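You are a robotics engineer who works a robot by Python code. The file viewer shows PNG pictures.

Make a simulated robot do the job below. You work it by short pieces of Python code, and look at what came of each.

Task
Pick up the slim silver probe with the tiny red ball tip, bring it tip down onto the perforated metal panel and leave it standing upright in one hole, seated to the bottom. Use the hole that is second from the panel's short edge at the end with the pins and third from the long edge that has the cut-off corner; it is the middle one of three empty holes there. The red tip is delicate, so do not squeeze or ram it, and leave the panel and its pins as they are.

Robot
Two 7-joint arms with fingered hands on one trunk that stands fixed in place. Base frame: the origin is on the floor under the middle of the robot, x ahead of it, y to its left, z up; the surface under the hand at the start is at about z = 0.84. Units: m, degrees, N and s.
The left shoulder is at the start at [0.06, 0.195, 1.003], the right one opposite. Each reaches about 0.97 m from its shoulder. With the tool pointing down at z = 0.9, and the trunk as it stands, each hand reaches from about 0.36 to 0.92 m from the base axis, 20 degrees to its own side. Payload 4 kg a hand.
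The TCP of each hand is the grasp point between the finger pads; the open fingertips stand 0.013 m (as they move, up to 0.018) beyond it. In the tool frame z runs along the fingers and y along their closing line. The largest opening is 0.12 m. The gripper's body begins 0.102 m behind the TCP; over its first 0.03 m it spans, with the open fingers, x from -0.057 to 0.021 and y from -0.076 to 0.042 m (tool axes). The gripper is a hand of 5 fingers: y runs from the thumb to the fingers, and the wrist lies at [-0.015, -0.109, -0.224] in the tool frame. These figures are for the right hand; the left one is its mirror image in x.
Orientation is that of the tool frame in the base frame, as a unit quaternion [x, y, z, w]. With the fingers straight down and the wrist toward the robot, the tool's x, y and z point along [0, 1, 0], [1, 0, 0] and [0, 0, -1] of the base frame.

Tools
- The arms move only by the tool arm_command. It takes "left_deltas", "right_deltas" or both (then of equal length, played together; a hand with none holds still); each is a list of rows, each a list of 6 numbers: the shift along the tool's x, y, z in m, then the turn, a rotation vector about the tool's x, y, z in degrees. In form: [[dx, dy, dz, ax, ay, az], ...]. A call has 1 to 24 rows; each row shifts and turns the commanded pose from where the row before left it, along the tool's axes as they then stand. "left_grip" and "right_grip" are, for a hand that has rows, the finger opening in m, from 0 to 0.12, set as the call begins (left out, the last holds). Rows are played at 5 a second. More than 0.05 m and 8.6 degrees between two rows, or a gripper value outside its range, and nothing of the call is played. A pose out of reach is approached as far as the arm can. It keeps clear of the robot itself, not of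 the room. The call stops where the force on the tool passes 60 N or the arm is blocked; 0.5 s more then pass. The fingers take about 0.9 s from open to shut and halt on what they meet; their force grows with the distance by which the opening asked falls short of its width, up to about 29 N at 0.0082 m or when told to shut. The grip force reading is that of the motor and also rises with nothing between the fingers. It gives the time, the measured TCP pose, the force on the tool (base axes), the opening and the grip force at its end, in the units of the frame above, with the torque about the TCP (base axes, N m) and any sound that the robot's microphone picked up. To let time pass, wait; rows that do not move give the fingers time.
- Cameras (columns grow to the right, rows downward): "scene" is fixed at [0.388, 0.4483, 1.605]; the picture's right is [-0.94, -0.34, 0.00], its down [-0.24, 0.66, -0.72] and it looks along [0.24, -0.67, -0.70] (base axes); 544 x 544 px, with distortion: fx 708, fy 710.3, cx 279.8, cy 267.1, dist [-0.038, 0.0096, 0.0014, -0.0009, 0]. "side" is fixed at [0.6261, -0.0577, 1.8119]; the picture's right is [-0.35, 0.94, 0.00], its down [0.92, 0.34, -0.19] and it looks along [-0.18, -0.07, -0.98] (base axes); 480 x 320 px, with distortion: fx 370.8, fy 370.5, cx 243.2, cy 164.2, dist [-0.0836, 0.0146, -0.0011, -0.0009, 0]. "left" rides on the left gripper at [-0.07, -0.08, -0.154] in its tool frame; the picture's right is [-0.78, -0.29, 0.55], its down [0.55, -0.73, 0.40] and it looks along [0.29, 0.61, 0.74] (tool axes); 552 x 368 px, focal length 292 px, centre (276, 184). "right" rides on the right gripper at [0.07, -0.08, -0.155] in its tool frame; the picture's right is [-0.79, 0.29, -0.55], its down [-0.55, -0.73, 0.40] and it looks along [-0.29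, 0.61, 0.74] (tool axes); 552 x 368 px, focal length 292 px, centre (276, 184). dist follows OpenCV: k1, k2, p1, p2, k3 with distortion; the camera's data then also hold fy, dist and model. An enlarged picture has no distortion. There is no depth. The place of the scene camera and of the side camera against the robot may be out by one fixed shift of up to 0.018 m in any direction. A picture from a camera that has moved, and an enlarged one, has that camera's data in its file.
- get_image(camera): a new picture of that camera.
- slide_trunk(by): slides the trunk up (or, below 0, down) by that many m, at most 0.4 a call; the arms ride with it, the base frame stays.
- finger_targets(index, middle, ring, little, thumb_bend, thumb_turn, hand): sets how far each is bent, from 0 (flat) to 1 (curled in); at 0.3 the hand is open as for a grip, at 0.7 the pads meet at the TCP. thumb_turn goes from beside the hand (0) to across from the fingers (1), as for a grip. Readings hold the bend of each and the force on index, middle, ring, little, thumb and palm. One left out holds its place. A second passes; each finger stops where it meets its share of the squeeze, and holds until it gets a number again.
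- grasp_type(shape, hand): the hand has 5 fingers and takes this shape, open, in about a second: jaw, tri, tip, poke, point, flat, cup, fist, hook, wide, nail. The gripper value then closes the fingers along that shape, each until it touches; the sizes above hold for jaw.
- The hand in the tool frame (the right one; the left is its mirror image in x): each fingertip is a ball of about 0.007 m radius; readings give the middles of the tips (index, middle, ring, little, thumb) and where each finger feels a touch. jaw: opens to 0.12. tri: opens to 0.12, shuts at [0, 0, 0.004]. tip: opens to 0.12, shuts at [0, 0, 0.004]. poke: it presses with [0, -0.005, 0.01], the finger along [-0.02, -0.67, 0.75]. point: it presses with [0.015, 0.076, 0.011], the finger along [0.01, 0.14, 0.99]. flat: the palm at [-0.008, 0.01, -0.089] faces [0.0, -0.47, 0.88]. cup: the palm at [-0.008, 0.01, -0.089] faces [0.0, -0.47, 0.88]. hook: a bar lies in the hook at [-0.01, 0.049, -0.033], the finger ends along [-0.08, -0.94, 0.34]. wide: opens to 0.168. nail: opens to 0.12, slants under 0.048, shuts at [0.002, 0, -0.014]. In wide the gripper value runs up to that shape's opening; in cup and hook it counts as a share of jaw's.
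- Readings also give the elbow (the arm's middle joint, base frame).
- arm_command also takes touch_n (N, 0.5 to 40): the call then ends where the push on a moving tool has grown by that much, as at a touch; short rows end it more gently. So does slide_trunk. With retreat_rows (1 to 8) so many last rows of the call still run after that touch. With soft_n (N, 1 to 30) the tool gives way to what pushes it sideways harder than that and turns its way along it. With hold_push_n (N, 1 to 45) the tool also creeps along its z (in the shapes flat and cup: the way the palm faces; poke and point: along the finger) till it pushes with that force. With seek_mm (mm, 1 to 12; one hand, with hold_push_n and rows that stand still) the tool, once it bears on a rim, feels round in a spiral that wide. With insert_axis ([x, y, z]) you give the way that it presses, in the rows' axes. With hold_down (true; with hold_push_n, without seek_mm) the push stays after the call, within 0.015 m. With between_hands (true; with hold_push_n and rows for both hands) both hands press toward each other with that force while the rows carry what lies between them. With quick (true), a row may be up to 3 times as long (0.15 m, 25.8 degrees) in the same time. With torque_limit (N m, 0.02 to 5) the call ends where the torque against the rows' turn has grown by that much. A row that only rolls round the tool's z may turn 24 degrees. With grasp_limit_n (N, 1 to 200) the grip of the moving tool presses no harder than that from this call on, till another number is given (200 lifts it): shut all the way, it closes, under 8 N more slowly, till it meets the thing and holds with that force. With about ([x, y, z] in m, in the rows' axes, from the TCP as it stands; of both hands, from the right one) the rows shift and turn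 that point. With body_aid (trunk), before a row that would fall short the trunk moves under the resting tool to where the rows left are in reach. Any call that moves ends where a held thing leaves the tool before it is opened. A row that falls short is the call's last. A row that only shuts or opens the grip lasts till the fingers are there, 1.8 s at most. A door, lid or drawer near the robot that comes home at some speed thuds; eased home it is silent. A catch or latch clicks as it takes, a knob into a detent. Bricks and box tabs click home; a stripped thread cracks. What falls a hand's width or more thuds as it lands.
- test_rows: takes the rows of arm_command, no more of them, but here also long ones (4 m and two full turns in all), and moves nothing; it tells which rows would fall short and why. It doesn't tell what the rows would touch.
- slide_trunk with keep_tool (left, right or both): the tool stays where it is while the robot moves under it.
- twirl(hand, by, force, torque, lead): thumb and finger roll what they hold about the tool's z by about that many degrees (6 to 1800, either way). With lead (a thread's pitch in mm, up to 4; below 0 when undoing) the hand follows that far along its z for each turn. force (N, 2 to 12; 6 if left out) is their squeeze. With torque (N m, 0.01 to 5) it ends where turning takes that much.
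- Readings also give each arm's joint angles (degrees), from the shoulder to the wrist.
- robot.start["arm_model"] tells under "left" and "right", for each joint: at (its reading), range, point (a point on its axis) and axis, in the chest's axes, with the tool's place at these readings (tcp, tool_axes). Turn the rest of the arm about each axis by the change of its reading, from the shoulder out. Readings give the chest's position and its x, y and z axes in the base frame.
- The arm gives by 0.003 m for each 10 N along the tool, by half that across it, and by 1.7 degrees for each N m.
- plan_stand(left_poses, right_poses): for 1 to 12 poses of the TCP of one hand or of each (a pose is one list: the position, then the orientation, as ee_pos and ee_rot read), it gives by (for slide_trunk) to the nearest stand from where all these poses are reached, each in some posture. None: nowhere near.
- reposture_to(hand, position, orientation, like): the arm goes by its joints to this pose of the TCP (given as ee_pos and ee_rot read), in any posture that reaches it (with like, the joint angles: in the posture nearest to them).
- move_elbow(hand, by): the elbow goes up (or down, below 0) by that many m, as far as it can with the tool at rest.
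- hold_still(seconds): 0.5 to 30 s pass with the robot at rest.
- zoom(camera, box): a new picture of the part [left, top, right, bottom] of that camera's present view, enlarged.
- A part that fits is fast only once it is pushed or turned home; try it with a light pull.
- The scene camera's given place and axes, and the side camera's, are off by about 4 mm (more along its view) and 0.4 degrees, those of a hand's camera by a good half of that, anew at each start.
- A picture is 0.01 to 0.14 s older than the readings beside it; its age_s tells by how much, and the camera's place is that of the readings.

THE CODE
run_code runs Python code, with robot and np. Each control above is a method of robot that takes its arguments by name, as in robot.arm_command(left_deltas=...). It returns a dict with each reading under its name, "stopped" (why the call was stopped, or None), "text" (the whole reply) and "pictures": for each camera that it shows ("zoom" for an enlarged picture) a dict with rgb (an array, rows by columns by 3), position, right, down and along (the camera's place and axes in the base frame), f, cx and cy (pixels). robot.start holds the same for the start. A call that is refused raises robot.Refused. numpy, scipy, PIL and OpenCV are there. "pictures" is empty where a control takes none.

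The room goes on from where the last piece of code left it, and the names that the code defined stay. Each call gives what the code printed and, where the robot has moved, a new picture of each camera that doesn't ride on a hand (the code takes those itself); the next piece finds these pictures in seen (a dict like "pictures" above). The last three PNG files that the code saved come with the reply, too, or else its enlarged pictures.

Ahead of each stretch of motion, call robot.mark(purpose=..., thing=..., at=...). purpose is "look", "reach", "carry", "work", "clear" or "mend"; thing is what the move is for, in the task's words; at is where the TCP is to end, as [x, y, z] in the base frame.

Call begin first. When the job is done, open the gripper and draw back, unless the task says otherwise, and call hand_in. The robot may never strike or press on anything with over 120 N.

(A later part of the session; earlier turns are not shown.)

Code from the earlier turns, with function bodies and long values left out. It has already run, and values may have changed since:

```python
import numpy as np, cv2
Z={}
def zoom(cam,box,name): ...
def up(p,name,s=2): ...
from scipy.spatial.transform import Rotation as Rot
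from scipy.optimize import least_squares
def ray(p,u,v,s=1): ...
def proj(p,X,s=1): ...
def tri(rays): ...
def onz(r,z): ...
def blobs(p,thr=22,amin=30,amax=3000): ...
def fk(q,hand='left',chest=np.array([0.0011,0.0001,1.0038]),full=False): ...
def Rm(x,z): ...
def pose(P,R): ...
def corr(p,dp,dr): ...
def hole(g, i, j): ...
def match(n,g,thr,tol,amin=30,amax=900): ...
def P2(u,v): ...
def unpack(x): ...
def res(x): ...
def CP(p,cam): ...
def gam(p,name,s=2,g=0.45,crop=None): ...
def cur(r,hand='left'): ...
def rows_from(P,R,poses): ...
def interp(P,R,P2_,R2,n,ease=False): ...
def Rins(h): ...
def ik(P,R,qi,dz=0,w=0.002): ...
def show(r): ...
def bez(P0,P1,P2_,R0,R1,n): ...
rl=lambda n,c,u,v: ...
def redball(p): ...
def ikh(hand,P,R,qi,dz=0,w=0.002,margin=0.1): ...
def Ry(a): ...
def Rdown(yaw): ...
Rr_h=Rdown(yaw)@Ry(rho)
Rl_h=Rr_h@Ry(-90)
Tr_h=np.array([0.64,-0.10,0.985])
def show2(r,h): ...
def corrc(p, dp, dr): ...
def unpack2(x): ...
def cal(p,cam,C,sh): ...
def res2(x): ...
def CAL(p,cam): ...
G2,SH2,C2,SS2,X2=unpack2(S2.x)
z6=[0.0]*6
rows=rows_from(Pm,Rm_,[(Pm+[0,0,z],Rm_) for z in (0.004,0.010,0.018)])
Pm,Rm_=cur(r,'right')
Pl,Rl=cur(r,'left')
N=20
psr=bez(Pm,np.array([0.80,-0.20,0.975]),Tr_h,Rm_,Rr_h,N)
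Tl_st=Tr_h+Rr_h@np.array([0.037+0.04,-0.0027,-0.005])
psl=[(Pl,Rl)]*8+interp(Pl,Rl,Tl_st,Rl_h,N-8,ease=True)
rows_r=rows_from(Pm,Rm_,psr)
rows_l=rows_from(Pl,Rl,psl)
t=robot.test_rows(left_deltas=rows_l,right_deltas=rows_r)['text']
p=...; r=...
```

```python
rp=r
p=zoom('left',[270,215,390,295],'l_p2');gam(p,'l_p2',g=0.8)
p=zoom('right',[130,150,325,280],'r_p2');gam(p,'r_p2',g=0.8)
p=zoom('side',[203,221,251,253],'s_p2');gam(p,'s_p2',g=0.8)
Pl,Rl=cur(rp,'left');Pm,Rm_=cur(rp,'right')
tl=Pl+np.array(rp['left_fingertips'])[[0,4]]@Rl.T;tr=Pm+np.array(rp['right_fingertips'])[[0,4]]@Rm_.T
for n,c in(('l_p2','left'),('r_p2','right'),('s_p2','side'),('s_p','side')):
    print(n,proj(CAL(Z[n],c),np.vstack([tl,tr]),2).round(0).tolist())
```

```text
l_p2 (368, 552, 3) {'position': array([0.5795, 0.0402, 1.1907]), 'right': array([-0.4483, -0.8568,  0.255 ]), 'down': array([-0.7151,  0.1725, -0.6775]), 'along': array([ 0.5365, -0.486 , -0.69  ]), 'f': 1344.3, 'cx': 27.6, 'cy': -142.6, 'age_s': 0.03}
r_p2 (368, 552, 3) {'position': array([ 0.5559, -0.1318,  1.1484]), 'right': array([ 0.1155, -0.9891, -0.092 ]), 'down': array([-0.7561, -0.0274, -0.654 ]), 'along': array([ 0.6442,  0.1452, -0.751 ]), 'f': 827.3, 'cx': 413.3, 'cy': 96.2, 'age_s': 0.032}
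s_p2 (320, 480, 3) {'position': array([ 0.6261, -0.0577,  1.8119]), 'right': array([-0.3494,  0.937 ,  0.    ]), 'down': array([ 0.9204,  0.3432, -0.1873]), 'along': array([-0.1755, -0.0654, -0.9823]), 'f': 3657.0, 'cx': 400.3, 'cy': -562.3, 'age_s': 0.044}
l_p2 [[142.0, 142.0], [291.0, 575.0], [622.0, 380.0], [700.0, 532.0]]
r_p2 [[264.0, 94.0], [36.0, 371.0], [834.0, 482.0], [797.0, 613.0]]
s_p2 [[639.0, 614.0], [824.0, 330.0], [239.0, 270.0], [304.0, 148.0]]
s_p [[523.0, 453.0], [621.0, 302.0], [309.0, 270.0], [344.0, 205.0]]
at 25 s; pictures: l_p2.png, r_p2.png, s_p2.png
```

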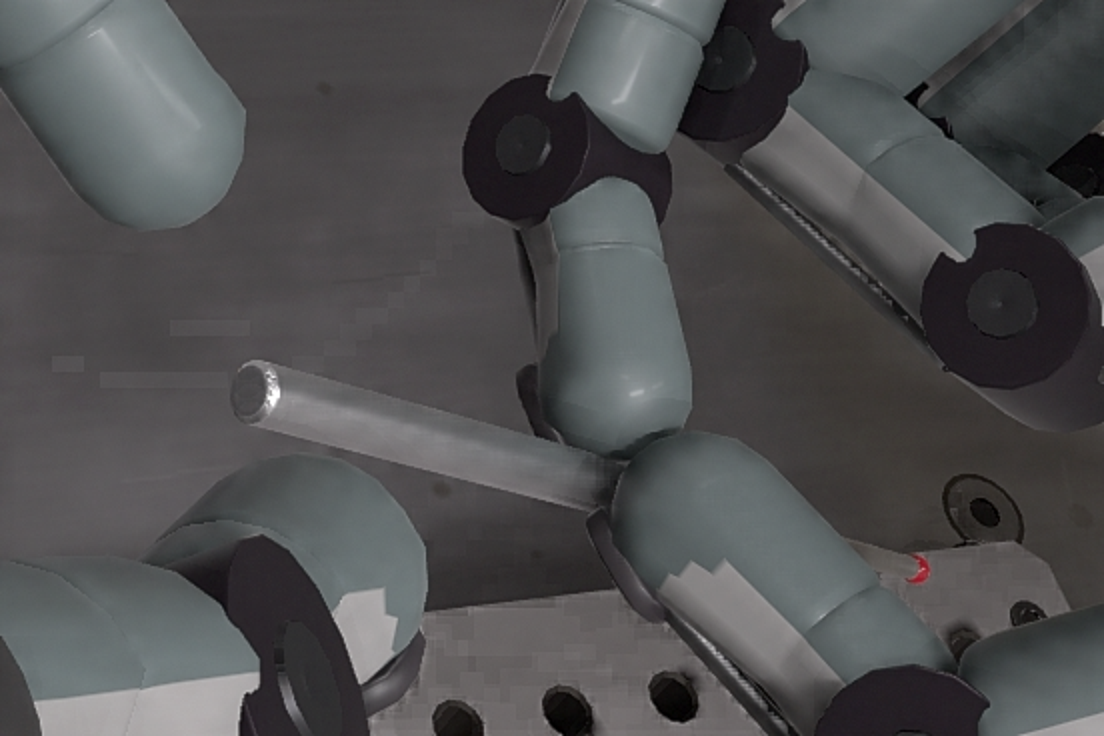

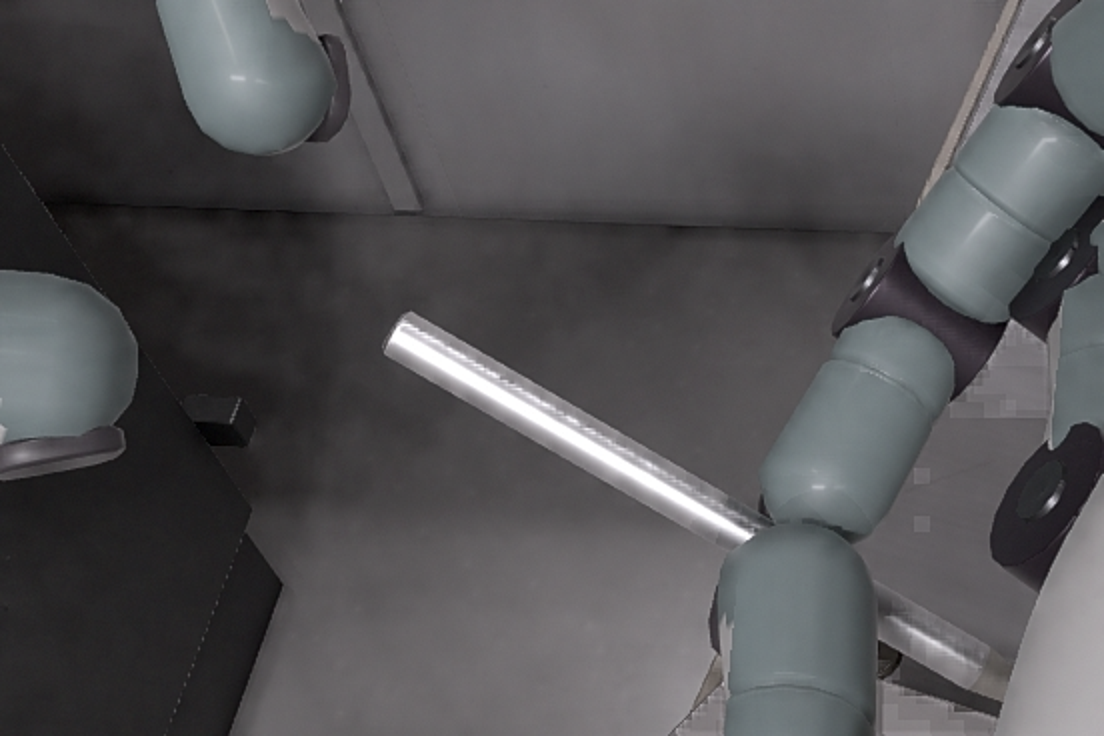

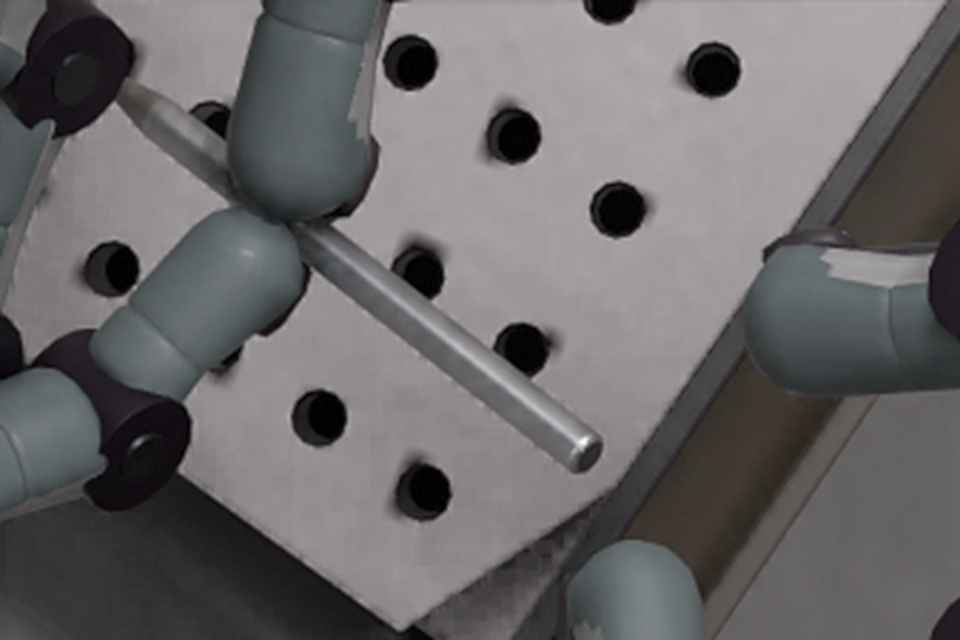

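```python
def fitrod(ob,E0,d0):
    def f(x):
        d=x[3:]/np.linalg.norm(x[3:]);o=[]
        for q,s,uv,sg in ob:
            X=x[:3]+d*s; dep=(X-q['position'])@q['along']
            o+=list((proj(q,X,2)-np.array(uv))/(2*q['f'])*dep*1000/sg)
        return np.array(o+[(np.linalg.norm(x[3:])-1)*100])
    s=least_squares(f,np.concatenate([E0,d0]),x_scale=0.001);print('res mm',s.fun.round(2))
    return s.x[:3],s.x[3:]/np.linalg.norm(s.x[3:])
ql,qr_,qs=CAL(Z['l_p2'],'left'),CAL(Z['r_p2'],'right'),CAL(Z['s_p2'],'side')
E,dd=fitrod([(ql,0,(250,392),1),(qr_,0,(396,333),1),(qs,0,(586,453),1),(qr_,0.068,(978,667),1.5),(qs,0.068,(148,112),1),(ql,0.098,(915,569),1)],Pm+Rm_[:,0]*0.045,-Rm_[:,0])
print('left frame',Rl.T@(E-Pl),Rl.T@dd);print('right frame',Rm_.T@(E-Pm),Rm_.T@dd, Rm_.T@(E+dd*0.046-Pm))
for nm,a,b,c in (('index',(152,135),(262,82),(635,608)),('thumb',(305,572),(48,358),(820,320))):
    X,e=tri([ray(ql,*a,2),ray(qr_,*b,2),ray(qs,*c,2)]);print(nm,Rl.T@(X-Pl),e)
```

```text
res mm [ 0.56 -0.07  0.64  0.42  0.14  0.19  0.21  0.03  1.28  0.85  0.51 -0.26
 -0.  ]
left frame [0.0088 0.0065 0.0287] [-0.213  -0.087   0.9732]
right frame [0.0451 0.0011 0.0026] [-0.9722 -0.0825 -0.2191] [ 0.0004 -0.0027 -0.0075]
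index [-0.0012  0.0165  0.0041] [0.0003, 0.0003, 0.0002]
thumb [-0.001  -0.0177  0.0026] [0.0004, 0.0009, 0.0006]
at 25 s; pictures: none, as the robot has not moved
```

```python
def Rzy(z,y):
    z=z/np.linalg.norm(z);y=y-z*(y@z);y/=np.linalg.norm(y);return np.stack([np.cross(y,z),y,z],1)
pin_l=np.array([-0.0005,-0.0005,0.0036])
Rl2=Rzy(dd,Rl[:,1])
Tl2=E+dd*0.012-Rl2@pin_l
robot.mark(purpose='reach',thing='slim silver probe (its blunt end, for the left hand)',at=[float(a) for a in Tl2])
ps=bez(Pl,Tl2-dd*0.028,Tl2,Pl*0+Rl if False else Rl,Rl2,8)
rows=rows_from(Pl,Rl,ps)
r=robot.arm_command(left_deltas=rows,left_grip=0.014);show2(r,'left');print(Tl2,r['right_finger forces'],r['right_ee_pos'])
p=zoom('left',[270,215,390,295],'l_q');gam(p,'l_q',g=0.8)
p=zoom('right',[155,170,305,270],'r_q');gam(p,'r_q',g=0.8)
p=zoom('side',[203,221,251,253],'s_q');gam(p,'s_q',g=0.8)
Pl,Rl=cur(r,'left')
for n,c in(('l_q','left'),('r_q','right'),('s_q','side')):
    print(n,proj(CAL(Z[n],c),np.array([E,E+dd*0.068,E+dd*0.098]),2).round(0).tolist())
```

```text
{'ee_pos': [0.6473, -0.0716, 1.0088], 'ee_rot': [0.67, 0.531, -0.42, 0.306], 'contact_force': [-0.9, 0.8, 0.5], 'wrist_torque': [0.02, -0.02, -0.05], 'finger_gap': 0.0113, 'grip_force': 0.0, 'shape': 'tip', 'bend': [0.65, 0.93, 0.95, 0.96, 0.66, 1.0], 'finger forces': [0.1, 0.1, 0.0, 0.0, 0.0, 0.0], 'fingertips': [[-0.0003, 0.0137, 0.0053], [0.0084, -0.0075, -0.0553], [0.0239, -0.0099, -0.0652], [0.0369, -0.0113, -0.0729], [0.0014, -0.0147, 0.0042]], 'joint angles': [23.3, 42.7, 53.9, 92.0, 3.8, 22.1, 11.6], 'elbow': [0.3066, 0.3465, 1.2051], "joints allow a turn about the tool's z of": [120.0, -120.0]} None 27.2 [0.0029, 0.0001, 1.0016]
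["left joints allow a turn about the tool's z of: [120.0, -120.0]"]
[ 0.6469 -0.0709  1.0086] [3.6, 0.1, 0.0, 0.0, 4.4, 0.0] [0.6407, -0.0991, 0.9858]
l_q (368, 552, 3) {'position': array([0.6007, 0.0478, 1.1452]), 'right': array([-0.4785, -0.7509,  0.4552]), 'down': array([-0.7602,  0.0948, -0.6426]), 'along': array([ 0.4394, -0.6536, -0.6162]), 'f': 1344.3, 'cx': 27.6, 'cy': -142.6, 'age_s': 0.04}
r_q (368, 552, 3) {'position': array([ 0.556 , -0.1318,  1.1484]), 'right': array([ 0.1157, -0.989 , -0.092 ]), 'down': array([-0.7561, -0.0276, -0.6539]), 'along': array([ 0.6441,  0.1453, -0.7511]), 'f': 1075.4, 'cx': 445.3, 'cy': 51.5, 'age_s': 0.041}
s_q (320, 480, 3) {'position': array([ 0.6261, -0.0577,  1.8119]), 'right': array([-0.3494,  0.937 ,  0.    ]), 'down': array([ 0.9204,  0.3432, -0.1873]), 'along': array([-0.1755, -0.0654, -0.9823]), 'f': 3657.0, 'cx': 400.3, 'cy': -562.3, 'age_s': 0.02}
l_q [[112.0, 296.0], [544.0, 485.0], [679.0, 544.0]]
r_q [[339.0, 292.0], [1092.0, 722.0], [1411.0, 904.0]]
s_q [[587.0, 455.0], [159.0, 120.0], [-17.0, -19.0]]
at 27 s; pictures: scene, side, l_q.png, r_q.png, s_q.png
```

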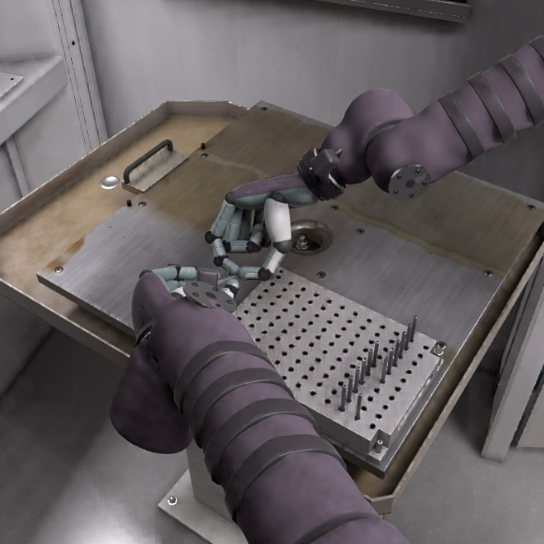

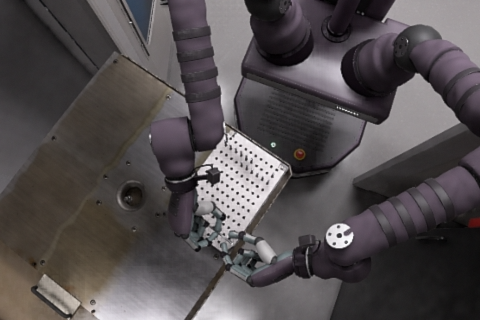

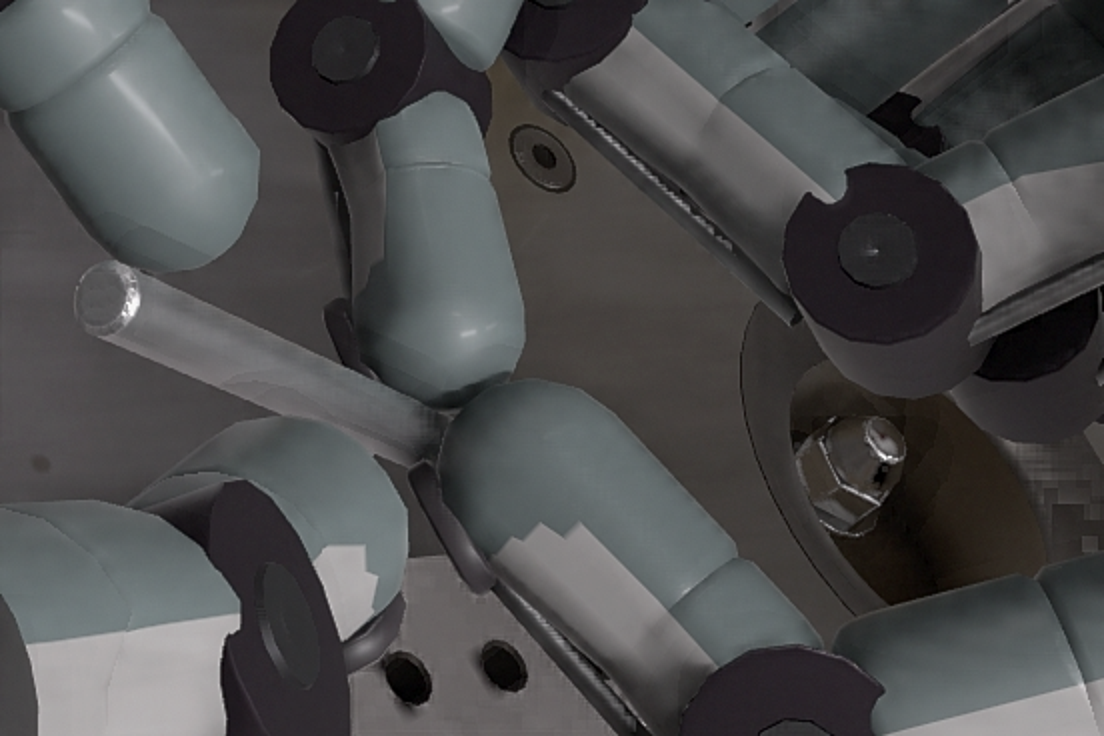

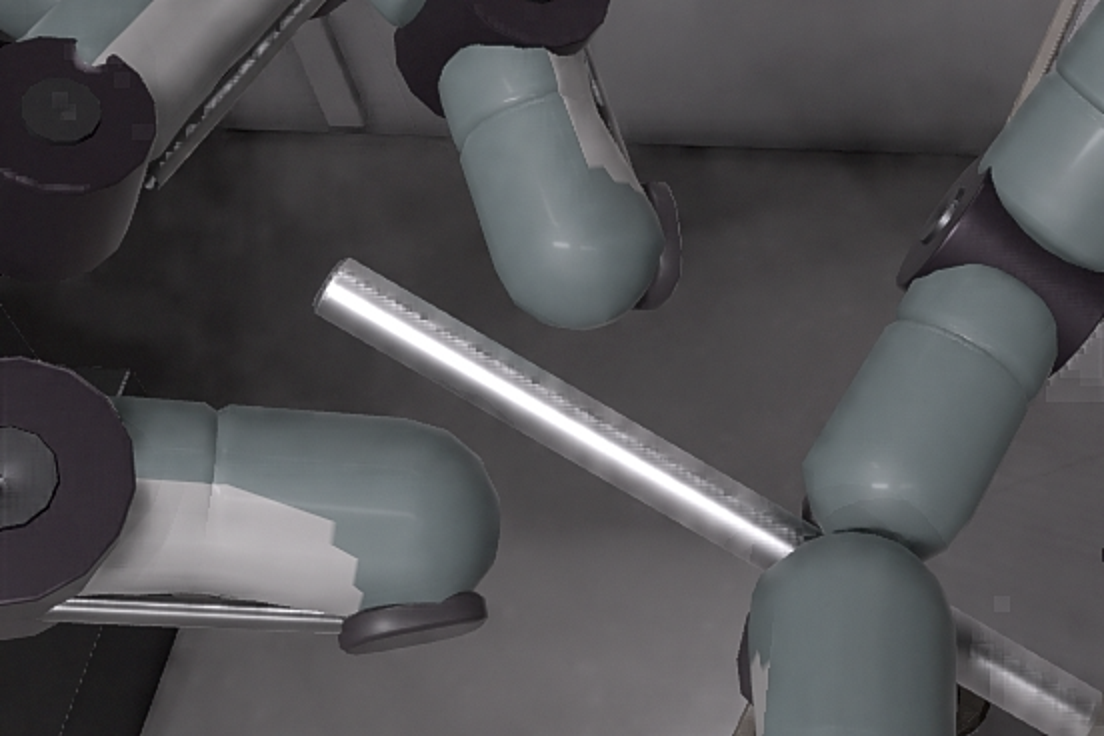

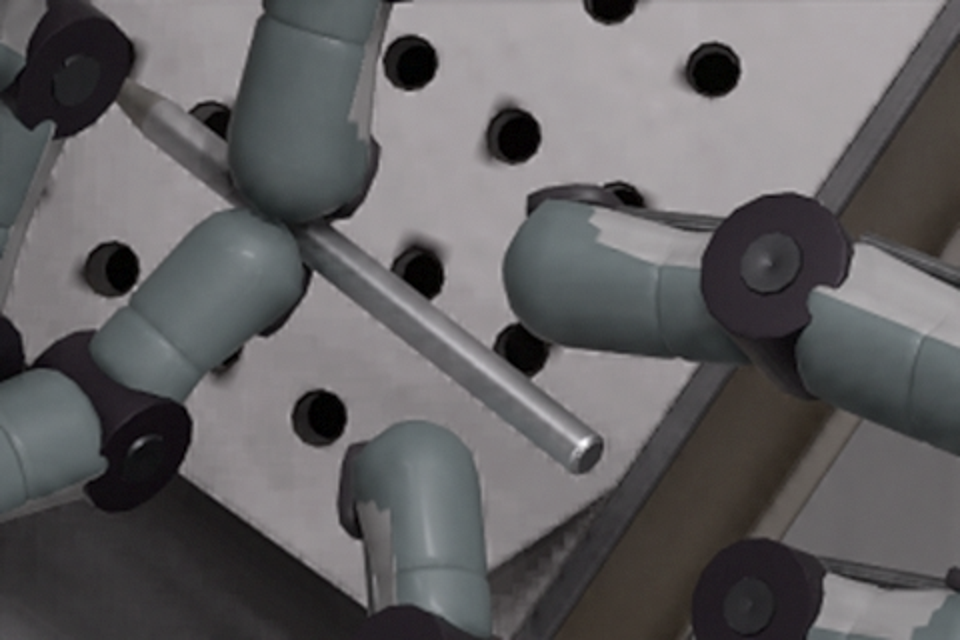

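```python
ql,qr_,qs=CAL(Z['l_q'],'left'),CAL(Z['r_q'],'right'),CAL(Z['s_q'],'side')
E2,dd2=fitrod([(ql,0,(104,299),1),(qr_,0,(331,287),1),(qs,0,(586,453),1),(qr_,0.068,(1088,718),2),(qs,0.068,(148,112),1),(CAL(Z['l_p2'],'left'),0.098,(915,569),1)],E,dd)
El,dl=Rl.T@(E2-Pl),Rl.T@dd2;print('left frame',El,dl,El+dl*0.013)
for nm,a,b,c in (('index',(172,185),(578,245),(413,480)),('thumb',(290,532),(400,516),(578,272))):
    X,e=tri([ray(ql,*a,2),ray(qr_,*b,2),ray(qs,*c,2)]);print(nm,Rl.T@(X-Pl),e)
    X,e=tri([ray(ql,*a,2),ray(qs,*c,2)]);print(nm,Rl.T@(X-Pl),e)
print(Rl.T@(tri([ray(ql,104,299,2),ray(qs,586,453,2)])[0]-Pl))
```

```text
res mm [ 0.48 -0.1   0.69  0.49  0.11  0.17  0.18  0.16  1.22  0.84  0.5  -0.28
  0.  ]
left frame [ 0.0001 -0.0011 -0.0087] [-0.004  -0.0028  1.    ] [ 0.0001 -0.0011  0.0043]
index [-0.0012  0.0121  0.0055] [0.0006, 0.0006, 0.0005]
index [-0.0002  0.0123  0.0067] [0.0001, 0.0001]
thumb [-0.0007 -0.0154  0.0042] [0.0004, 0.0007, 0.0004]
thumb [-0.0003 -0.0157  0.0044] [0.0001, 0.0001]
[ 0.0008 -0.0009 -0.0083]
at 27 s; pictures: none, as the robot has not moved
```

```python
r=robot.arm_command(left_deltas=[[0.0008,0.0003,0,0,0,0]]+[z6]*4,left_grip=0.0,grasp_limit_n=6);show2(r,'left');show2(r,'right')
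p=zoom('left',[270,215,390,295],'l_q');gam(p,'l_q',g=0.8)
p=zoom('right',[155,170,305,270],'r_q');gam(p,'r_q',g=0.8)
p=zoom('side',[203,221,251,253],'s_q');gam(p,'s_q',g=0.8)
```

```text
{'ee_pos': [0.6466, -0.0712, 1.0082], 'ee_rot': [0.67, 0.531, -0.42, 0.306], 'contact_force': [-1.2, -0.9, -0.1], 'mean force': [-0.83, -0.61, -0.06], 'wrist_torque': [-0.03, 0.01, -0.02], 'finger_gap': 0.0, 'grip_force': 6.4, 'shape': 'tip', 'bend': [0.69, 1.0, 1.0, 1.0, 0.7, 1.0], 'finger forces': [5.0, 0.0, 0.1, 0.0, 5.4, 0.0], 'fingertips': [[-0.0004, 0.0072, 0.0054], [0.0075, -0.0074, -0.0693], [0.0238, -0.0075, -0.0773], [0.0362, -0.0081, -0.0828], [0.0, -0.0074, 0.0038]], 'touch': [[0.0002, 0.0032, 0.0056], None, None, None, [0.0009, -0.0022, 0.0042]], 'joint angles': [23.4, 42.7, 53.9, 92.1, 3.8, 22.1, 11.5], 'elbow': [0.3058, 0.3465, 1.2051], "joints allow a turn about the tool's z of": [120.0, -120.0]} None 29.1 [0.0029, 0.0001, 1.0016]
["left joints allow a turn about the tool's z of: [120.0, -120.0]"]
{'ee_pos': [0.6408, -0.099, 0.9859], 'ee_rot': [0.722, 0.602, 0.261, -0.222], 'contact_force': [-0.4, 1.4, -0.4], 'mean force': [0.15, 0.46, -0.12], 'wrist_torque': [-0.02, 0.02, -0.01], 'finger_gap': 0.0001, 'grip_force': 5.3, 'shape': 'nail', 'bend': [0.75, 1.0, 1.0, 1.0, 0.55, 1.0], 'finger forces': [4.7, 0.0, 0.0, 0.1, 5.5, 0.1], 'fingertips': [[0.003, 0.0042, -0.0133], [-0.0086, -0.0047, -0.0687], [-0.0249, -0.0085, -0.0755], [-0.0369, -0.0083, -0.0822], [0.0015, -0.0105, -0.0134]], 'touch': [[0.0034, -0.0002, -0.0073], None, None, None, [0.0006, -0.0044, -0.008]], 'joint angles': [13.7, 15.7, 25.8, 116.1, -31.5, 6.0, 54.8], 'elbow': [0.1902, -0.3213, 1.307]} None 29.1 [0.0029, 0.0001, 1.0016]
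["left joints allow a turn about the tool's z of: [120.0, -120.0]"]
l_q (368, 552, 3) {'position': array([0.6001, 0.0486, 1.1436]), 'right': array([-0.4774, -0.7516,  0.4551]), 'down': array([-0.7602,  0.0935, -0.643 ]), 'along': array([ 0.4407, -0.6528, -0.616 ]), 'f': 1344.3, 'cx': 27.6, 'cy': -142.6, 'age_s': 0.032}
r_q (368, 552, 3) {'position': array([ 0.5561, -0.1316,  1.1485]), 'right': array([ 0.1155, -0.9891, -0.0919]), 'down': array([-0.7562, -0.0276, -0.6538]), 'along': array([ 0.6441,  0.145 , -0.7511]), 'f': 1075.4, 'cx': 445.3, 'cy': 51.5, 'age_s': 0.034}
s_q (320, 480, 3) {'position': array([ 0.6261, -0.0577,  1.8119]), 'right': array([-0.3494,  0.937 ,  0.    ]), 'down': array([ 0.9204,  0.3432, -0.1873]), 'along': array([-0.1755, -0.0654, -0.9823]), 'f': 3657.0, 'cx': 400.3, 'cy': -562.3, 'age_s': 0.046}
at 29 s; pictures: scene, side, l_q.png, r_q.png, s_q.png
```

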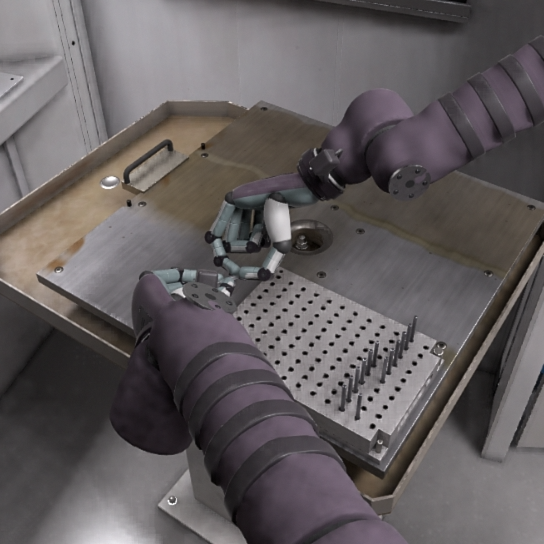

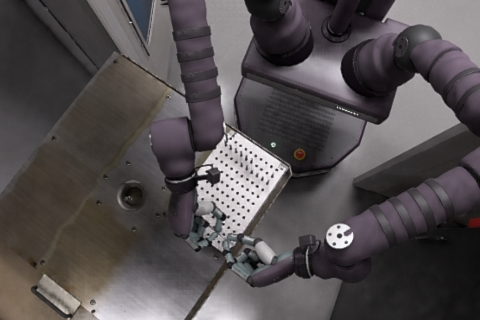

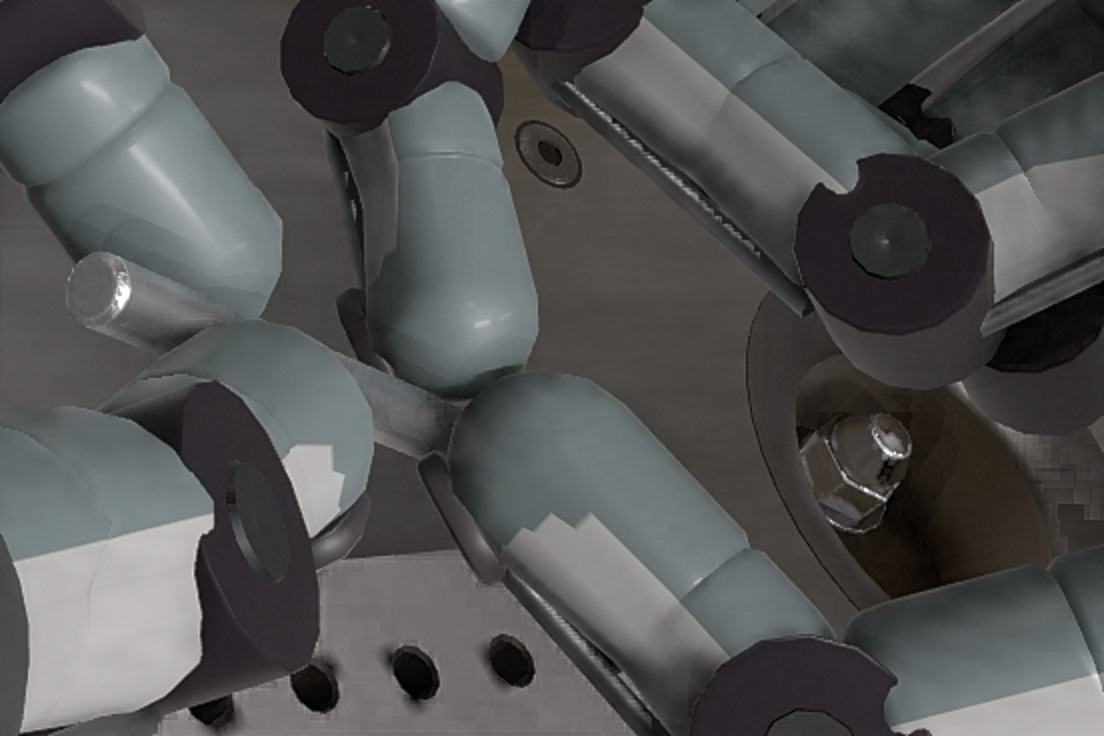

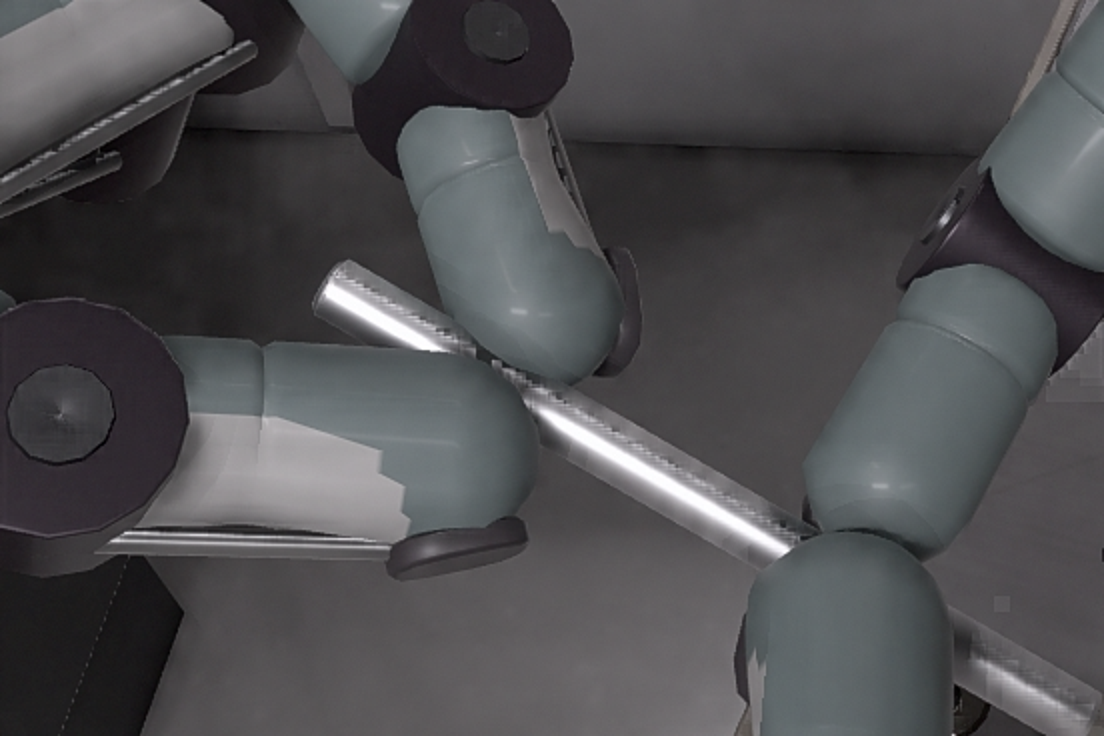

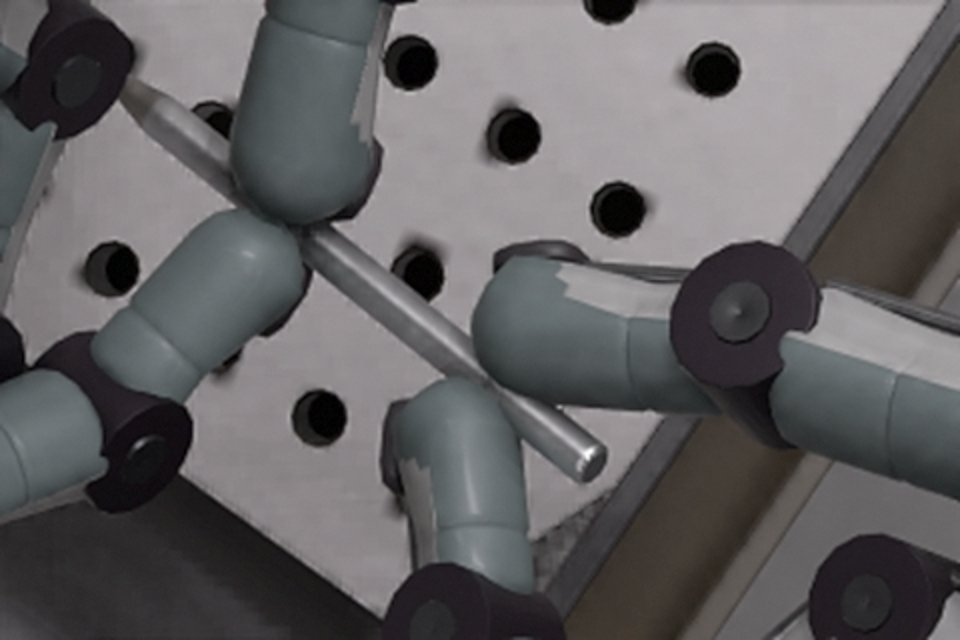

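```python
Pm,Rm_=cur(r,'right')
Tr_park=np.array([0.60,-0.28,1.09])
robot.mark(purpose='clear',thing='slim silver probe (right hand lets go)',at=[float(a) for a in Tr_park])
ps=[(Pm,Rm_)]*2+bez(Pm,Pm-Rm_[:,2]*0.08,Tr_park,Rm_,Rdown(-10)@Ry(20),12)
rows=rows_from(Pm,Rm_,ps)
t=robot.test_rows(right_deltas=rows)['text'];print(t)
if t.startswith('every'):
    r=robot.arm_command(right_deltas=rows,right_grip=0.025);show2(r,'left');show2(r,'right')
    p=zoom('left',[265,215,385,295],'l_r');gam(p,'l_r',g=0.8)
    p=zoom('side',[190,210,250,250],'s_r');gam(p,'s_r',g=0.8)
    p=zoom('scene',[200,240,290,330],'c_r');gam(p,'c_r',g=0.8)
```

```text
every row is in reach
right fingertips at the last pose, as now bent (base frame): [[0.604, -0.283, 1.102], [0.589, -0.31, 1.15], [0.583, -0.327, 1.152], [0.581, -0.341, 1.153], [0.59, -0.281, 1.103]]
{'ee_pos': [0.6468, -0.0712, 1.0082], 'ee_rot': [0.67, 0.531, -0.42, 0.306], 'contact_force': [-0.2, 0.1, 0.2], 'wrist_torque': [0.02, 0.03, -0.06], 'finger_gap': 0.0, 'grip_force': 6.0, 'shape': 'tip', 'bend': [0.69, 1.0, 1.0, 1.0, 0.7, 1.0], 'finger forces': [5.5, 0.0, 0.1, 0.0, 5.6, 0.1], 'fingertips': [[0.0002, 0.0081, 0.0052], [0.008, -0.0053, -0.0699], [0.0244, -0.0065, -0.0776], [0.0377, -0.0064, -0.0841], [0.0, -0.0074, 0.0038]], 'touch': [[0.0005, 0.0027, 0.0044], None, None, None, [-0.0002, -0.0018, 0.0042]], 'joint angles': [23.4, 42.8, 53.9, 92.0, 3.8, 22.2, 11.5], 'elbow': [0.3058, 0.3465, 1.2051]} None 33.1 [0.0027, -0.0001, 1.002]
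["right joints allow a turn about the tool's z of: [110.0, -120.0]"]
{'ee_pos': [0.6007, -0.28, 1.0899], 'ee_rot': [0.754, 0.632, 0.138, -0.109], 'contact_force': [0.0, -0.2, 0.0], 'wrist_torque': [-0.02, 0.04, -0.03], 'finger_gap': 0.0249, 'grip_force': 0.1, 'shape': 'nail', 'bend': [0.7, 0.93, 0.95, 0.96, 0.5, 1.0], 'finger forces': [0.0, 0.0, 0.0, 0.0, 0.0, 0.1], 'fingertips': [[0.0005, 0.0196, -0.0129], [-0.0093, -0.0084, -0.0559], [-0.0243, -0.0097, -0.0658], [-0.0379, -0.0113, -0.0734], [-0.0009, -0.0203, -0.0141]], 'joint angles': [33.1, 2.9, 36.7, 99.6, -15.1, 38.5, 20.9], 'elbow': [0.1116, -0.3228, 1.3301], "joints allow a turn about the tool's z of": [110.0, -120.0]} None 33.1 [0.0027, -0.0001, 1.002]
["right joints allow a turn about the tool's z of: [110.0, -120.0]"]
l_r (368, 552, 3) {'position': array([0.6002, 0.0485, 1.1436]), 'right': array([-0.4775, -0.7517,  0.4549]), 'down': array([-0.7601,  0.0938, -0.643 ]), 'along': array([ 0.4407, -0.6527, -0.6162]), 'f': 1344.3, 'cx': 50.6, 'cy': -142.6, 'age_s': 0.034}
s_r (320, 480, 3) {'position': array([ 0.6261, -0.0577,  1.8119]), 'right': array([-0.3494,  0.937 ,  0.    ]), 'down': array([ 0.9204,  0.3432, -0.1873]), 'along': array([-0.1755, -0.0654, -0.9823]), 'f': 2922.5, 'cx': 423.8, 'cy': -361.8, 'age_s': 0.048}
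c_r (544, 544, 3) {'position': array([0.388 , 0.4483, 1.605 ]), 'right': array([-0.9415, -0.3371,  0.    ]), 'down': array([-0.2351,  0.6566, -0.7167]), 'along': array([ 0.2416, -0.6747, -0.6974]), 'f': 4281.5, 'cx': 482.4, 'cy': 164.0, 'age_s': 0.042}
at 33 s; pictures: scene, side, l_r.png, s_r.png, c_r.png
```

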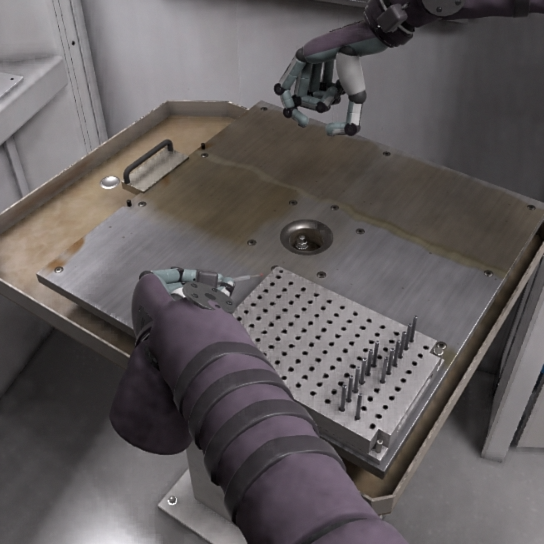

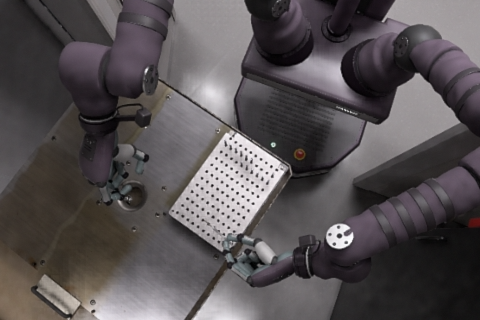

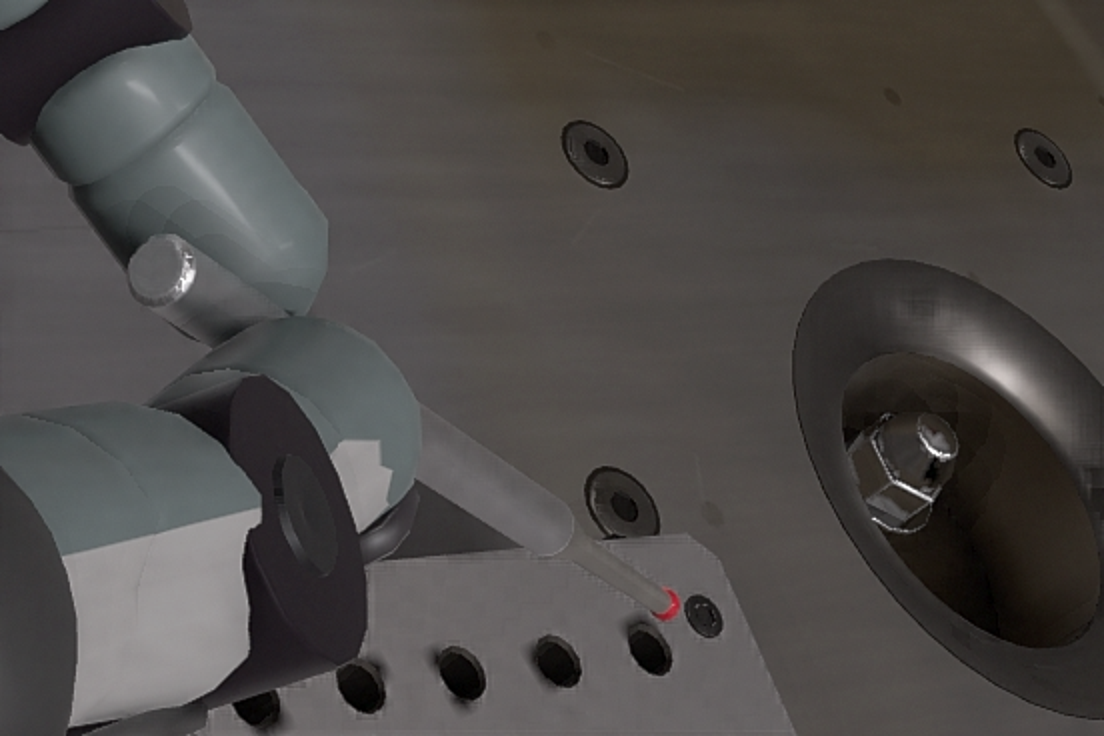

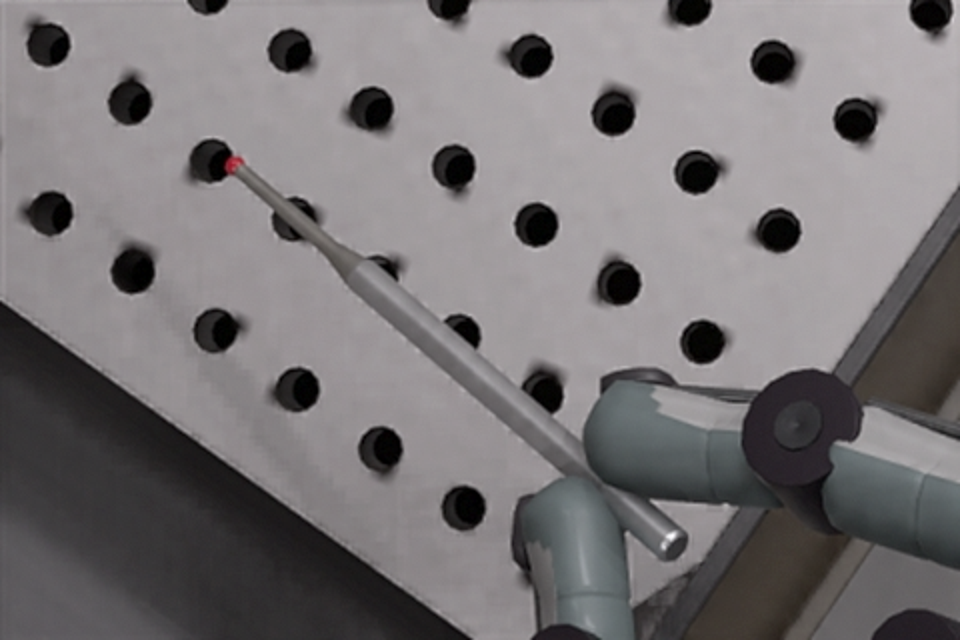

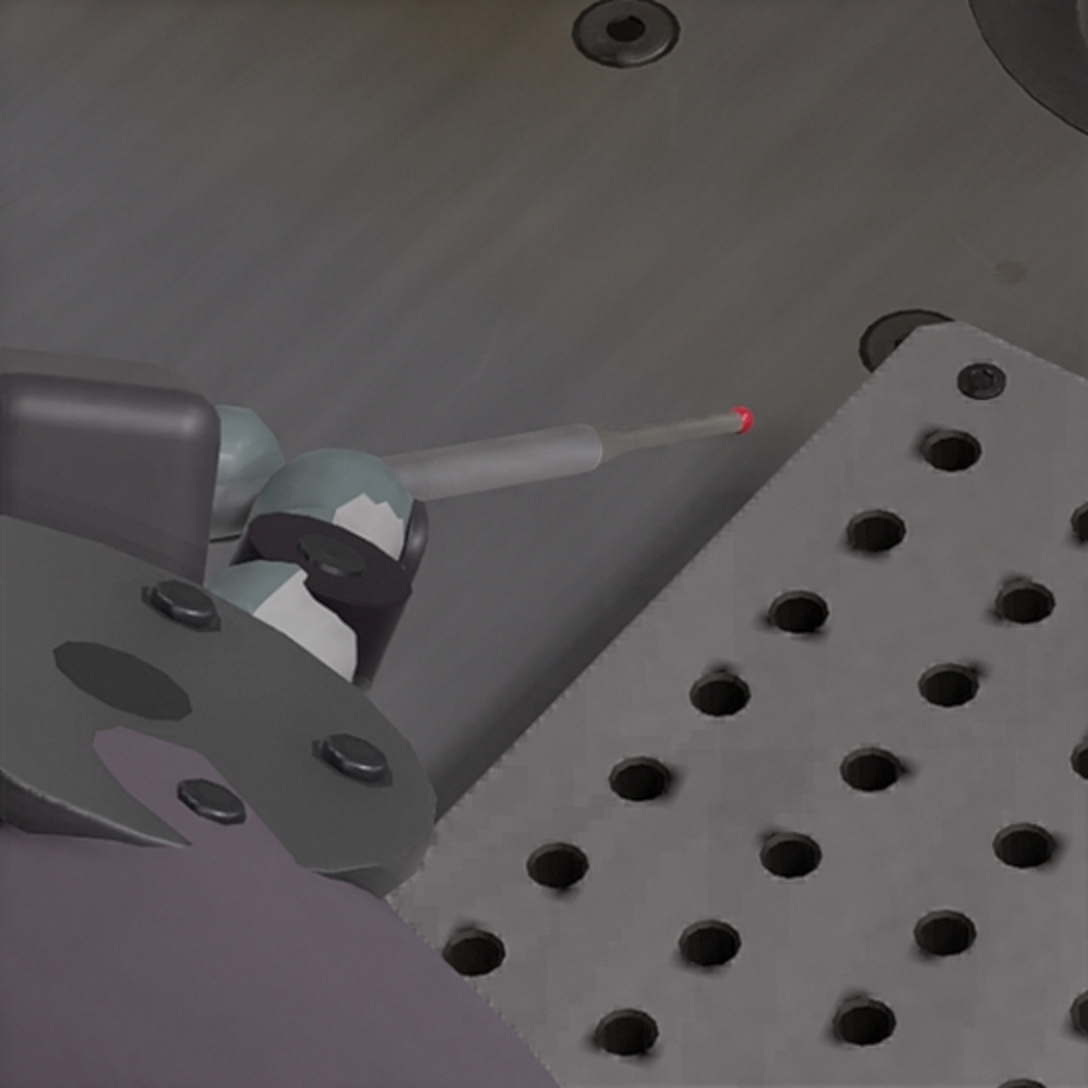

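```python
Pl,Rl=cur(r,'left')
ql,qs,qc=CAL(Z['l_r'],'left'),CAL(Z['s_r'],'side'),CAL(Z['c_r'],'scene')
E3,dd3=fitrod([(ql,0,(158,270),1),(qs,0,(673,544),1),(ql,0.098,(665,604),1),(qs,0.098,(234,165),1),(qc,0.098,(741,419),1),(qs,0.068,(356,270),1)],E2,dd2)
El,dl=Rl.T@(E3-Pl),Rl.T@dd3;Bl=El+dl*0.098;print('left frame',El,dl,Bl)
H=G2[:3].copy()
def Rfor(yaw,dl):
    R0=Rdown(yaw); a=np.cross(dl,[0,0,1.]); ang=np.arcsin(np.linalg.norm(a))
    return R0@Rot.from_rotvec(a/np.linalg.norm(a)*ang).as_matrix()
cpos=np.array(qc['position'])
for yaw in (-20,-35,-50,-60,-75):
    Ri=Rfor(yaw,dl)
    T1=H+[0,0,0.062]-Ri@Bl;T2=H+[0,0,-0.030]-Ri@Bl
    ps=interp(Pl,Rl,T1,Ri,4)+[(T2,Ri),(T2+[0,0,0.1],Ri)]
    q=np.array(r['left_joint angles'])
    for P_,R_ in ps[:4]+[(H+[0,0,0.005]-Ri@Bl,Ri)]: q,e=ikh('left',P_,R_,q)
    pts=fk(q,full=True)[2]
    los=(cpos-H)/np.linalg.norm(cpos-H)
    dmin=min(np.linalg.norm(np.cross(pts[3]*(1-t)+pts[5]*t-H,los)) for t in np.linspace(0,1,20))
    print(yaw,(Ri@dl).round(3),q.round(0),pts[3].round(2),round(dmin,3),robot.test_rows(left_deltas=rows_from(Pl,Rl,ps))['text'].split('\n')[0])
```

```text
res mm [ 0.29  0.18 -0.05  0.15  0.36 -0.59 -0.39 -0.1   0.59  0.7   0.5   0.7
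 -0.  ]
left frame [ 0.0005  0.0006 -0.0083] [ 0.0759 -0.0359  0.9965] [ 0.0079 -0.0029  0.0893]
-20 [ 0.  0. -1.] [-21.  10.  23. 135. -74.  28.  83.] [0.14 0.27 1.34] 0.147 every row is in reach
-35 [ 0.  0. -1.] [-11.  10.  31. 133. -60.  21.  55.] [0.15 0.28 1.34] 0.12 every row is in reach
-50 [ 0. -0. -1.] [  2.  13.  44. 127. -34.  22.  17.] [0.16 0.29 1.33] 0.095 every row is in reach
-60 [ 0.  0. -1.] [ 11.  17.  53. 123. -24.  26.  -3.] [0.19 0.3  1.32] 0.078 every row is in reach
-75 [ 0.  0. -1.] [ 20.  25.  64. 117. -20.  36. -22.] [0.22 0.32 1.29] 0.052 every row is in reach
at 33 s; pictures: scene, side
```

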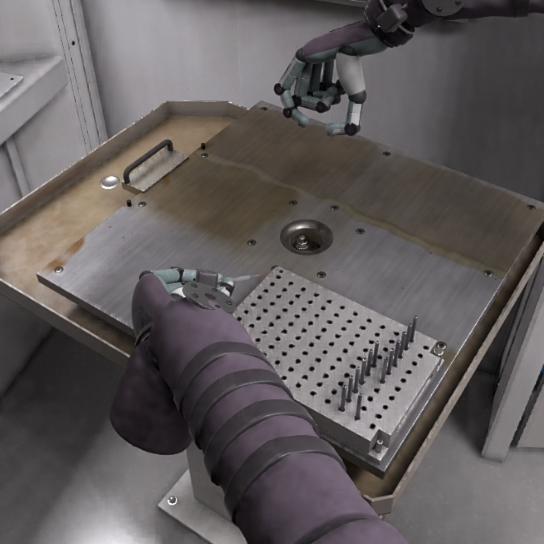

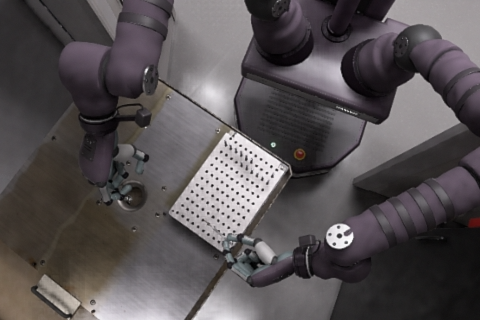

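```python
Ri=Rfor(-42,dl)
B0=Pl+Rl@Bl; B1=H+[0,0,0.058]
bs=bez(B0,np.array([0.48,-0.075,0.99]),B1,Rl,Ri,20)
ps=[(b-R@Bl,R) for b,R in bs]
print(B0,np.array([b for b,R in bs])[::2].round(3))
rows=rows_from(Pl,Rl,ps);a=np.array(rows);print(np.linalg.norm(a[:,:3],axis=1).max(),np.linalg.norm(a[:,3:],axis=1).max())
t=robot.test_rows(left_deltas=rows)['text'];print(t)
robot.mark(purpose='carry',thing='slim silver probe',at=[float(a) for a in H+[0,0,-0.026]-Ri@Bl])
def zat(cam,X,w,h,name,g=0.8):
    if cam in('left','right'):
        p0=robot.get_image(camera=cam)['pictures'][cam]
    else: p0=robot.start['pictures'][cam]
    uv=proj(CAL(p0,cam),X);u,v=int(round(uv[0])),int(round(uv[1]))
    p=robot.zoom(camera=cam,box=[u-w//2,v-h//2,u+w//2,v+h//2])['pictures']['zoom'];Z[name]=p;gam(p,name,g=g);return CAL(p,cam)
if t.startswith('every'):
    r=robot.arm_command(left_deltas=rows);show2(r,'left')
    Pl,Rl=cur(r,'left')
    ql=zat('left',H+[0,0,0.07],210,140,'l_a')
    qc=zat('scene',H+[0,0,0.075],120,120,'c_a')
    for q in (ql,qc): print(proj(q,np.array([Pl+Rl@El,Pl+Rl@Bl,H]),2).round(0).tolist())
```

```text
[ 0.6235 -0.1433  0.9602] [[ 0.621 -0.142  0.961]
 [ 0.606 -0.135  0.963]
 [ 0.581 -0.123  0.967]
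 [ 0.552 -0.109  0.97 ]
 [ 0.522 -0.095  0.971]
 [ 0.497 -0.083  0.967]
 [ 0.477 -0.074  0.961]
 [ 0.464 -0.068  0.952]
 [ 0.456 -0.064  0.944]
 [ 0.453 -0.063  0.939]]
0.017046719706245272 5.260020760959396
every row is in reach
left fingertips at the last pose, as now bent (base frame): [[0.458, -0.067, 1.023], [0.456, -0.047, 1.096], [0.466, -0.034, 1.103], [0.476, -0.023, 1.108], [0.447, -0.057, 1.023]]
{'ee_pos': [0.5721, -0.0569, 1.0385], 'ee_rot': [0.776, 0.505, -0.305, 0.223], 'contact_force': [-0.5, -0.2, -0.1], 'wrist_torque': [-0.04, 0.02, 0.03], 'finger_gap': 0.0, 'grip_force': 5.6, 'shape': 'tip', 'bend': [0.69, 1.0, 1.0, 1.0, 0.7, 1.0], 'finger forces': [5.5, 0.1, 0.1, 0.0, 5.6, 0.1], 'fingertips': [[0.0002, 0.0081, 0.0052], [0.008, -0.0053, -0.0699], [0.0244, -0.0065, -0.0776], [0.0377, -0.0064, -0.0841], [0.0, -0.0074, 0.0038]], 'touch': [[-0.0006, 0.0031, 0.0054], None, None, None, [0.0008, -0.0023, 0.0045]], 'joint angles': [20.9, 26.4, 52.7, 102.1, -0.4, 26.8, 9.8], 'elbow': [0.2342, 0.3324, 1.275], "joints allow a turn about the tool's z of": [140.0, -130.0]} stopped in row 9 (left hand): the arm was blocked; the commanded pose is now the measured one 35.3 [0.0018, 0.0001, 1.0008]
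["left joints allow a turn about the tool's z of: [140.0, -130.0]", 'the left forearm leant on something, up to 19 N', 'stops so far: 1', 'stopped in row 9 (left hand): the arm was blocked; the commanded pose is now the measured one']
Traceback (most recent call last):
  File "code35", line 19, in <module>
    ql=zat('left',H+[0,0,0.07],210,140,'l_a')
  File "code35", line 15, in zat
    p=robot.zoom(camera=cam,box=[u-w//2,v-h//2,u+w//2,v+h//2])['pictures']['zoom'];Z[name]=p;gam(p,name,g=g);return CAL(p,cam)
      ~~~~~~~~~~^^^^^^^^^^^^^^^^^^^^^^^^^^^^^^^^^^^^^^^^^^^^^^
Refused: 372 is not a number from 0 to 368
at 35 s; pictures: scene, side
```

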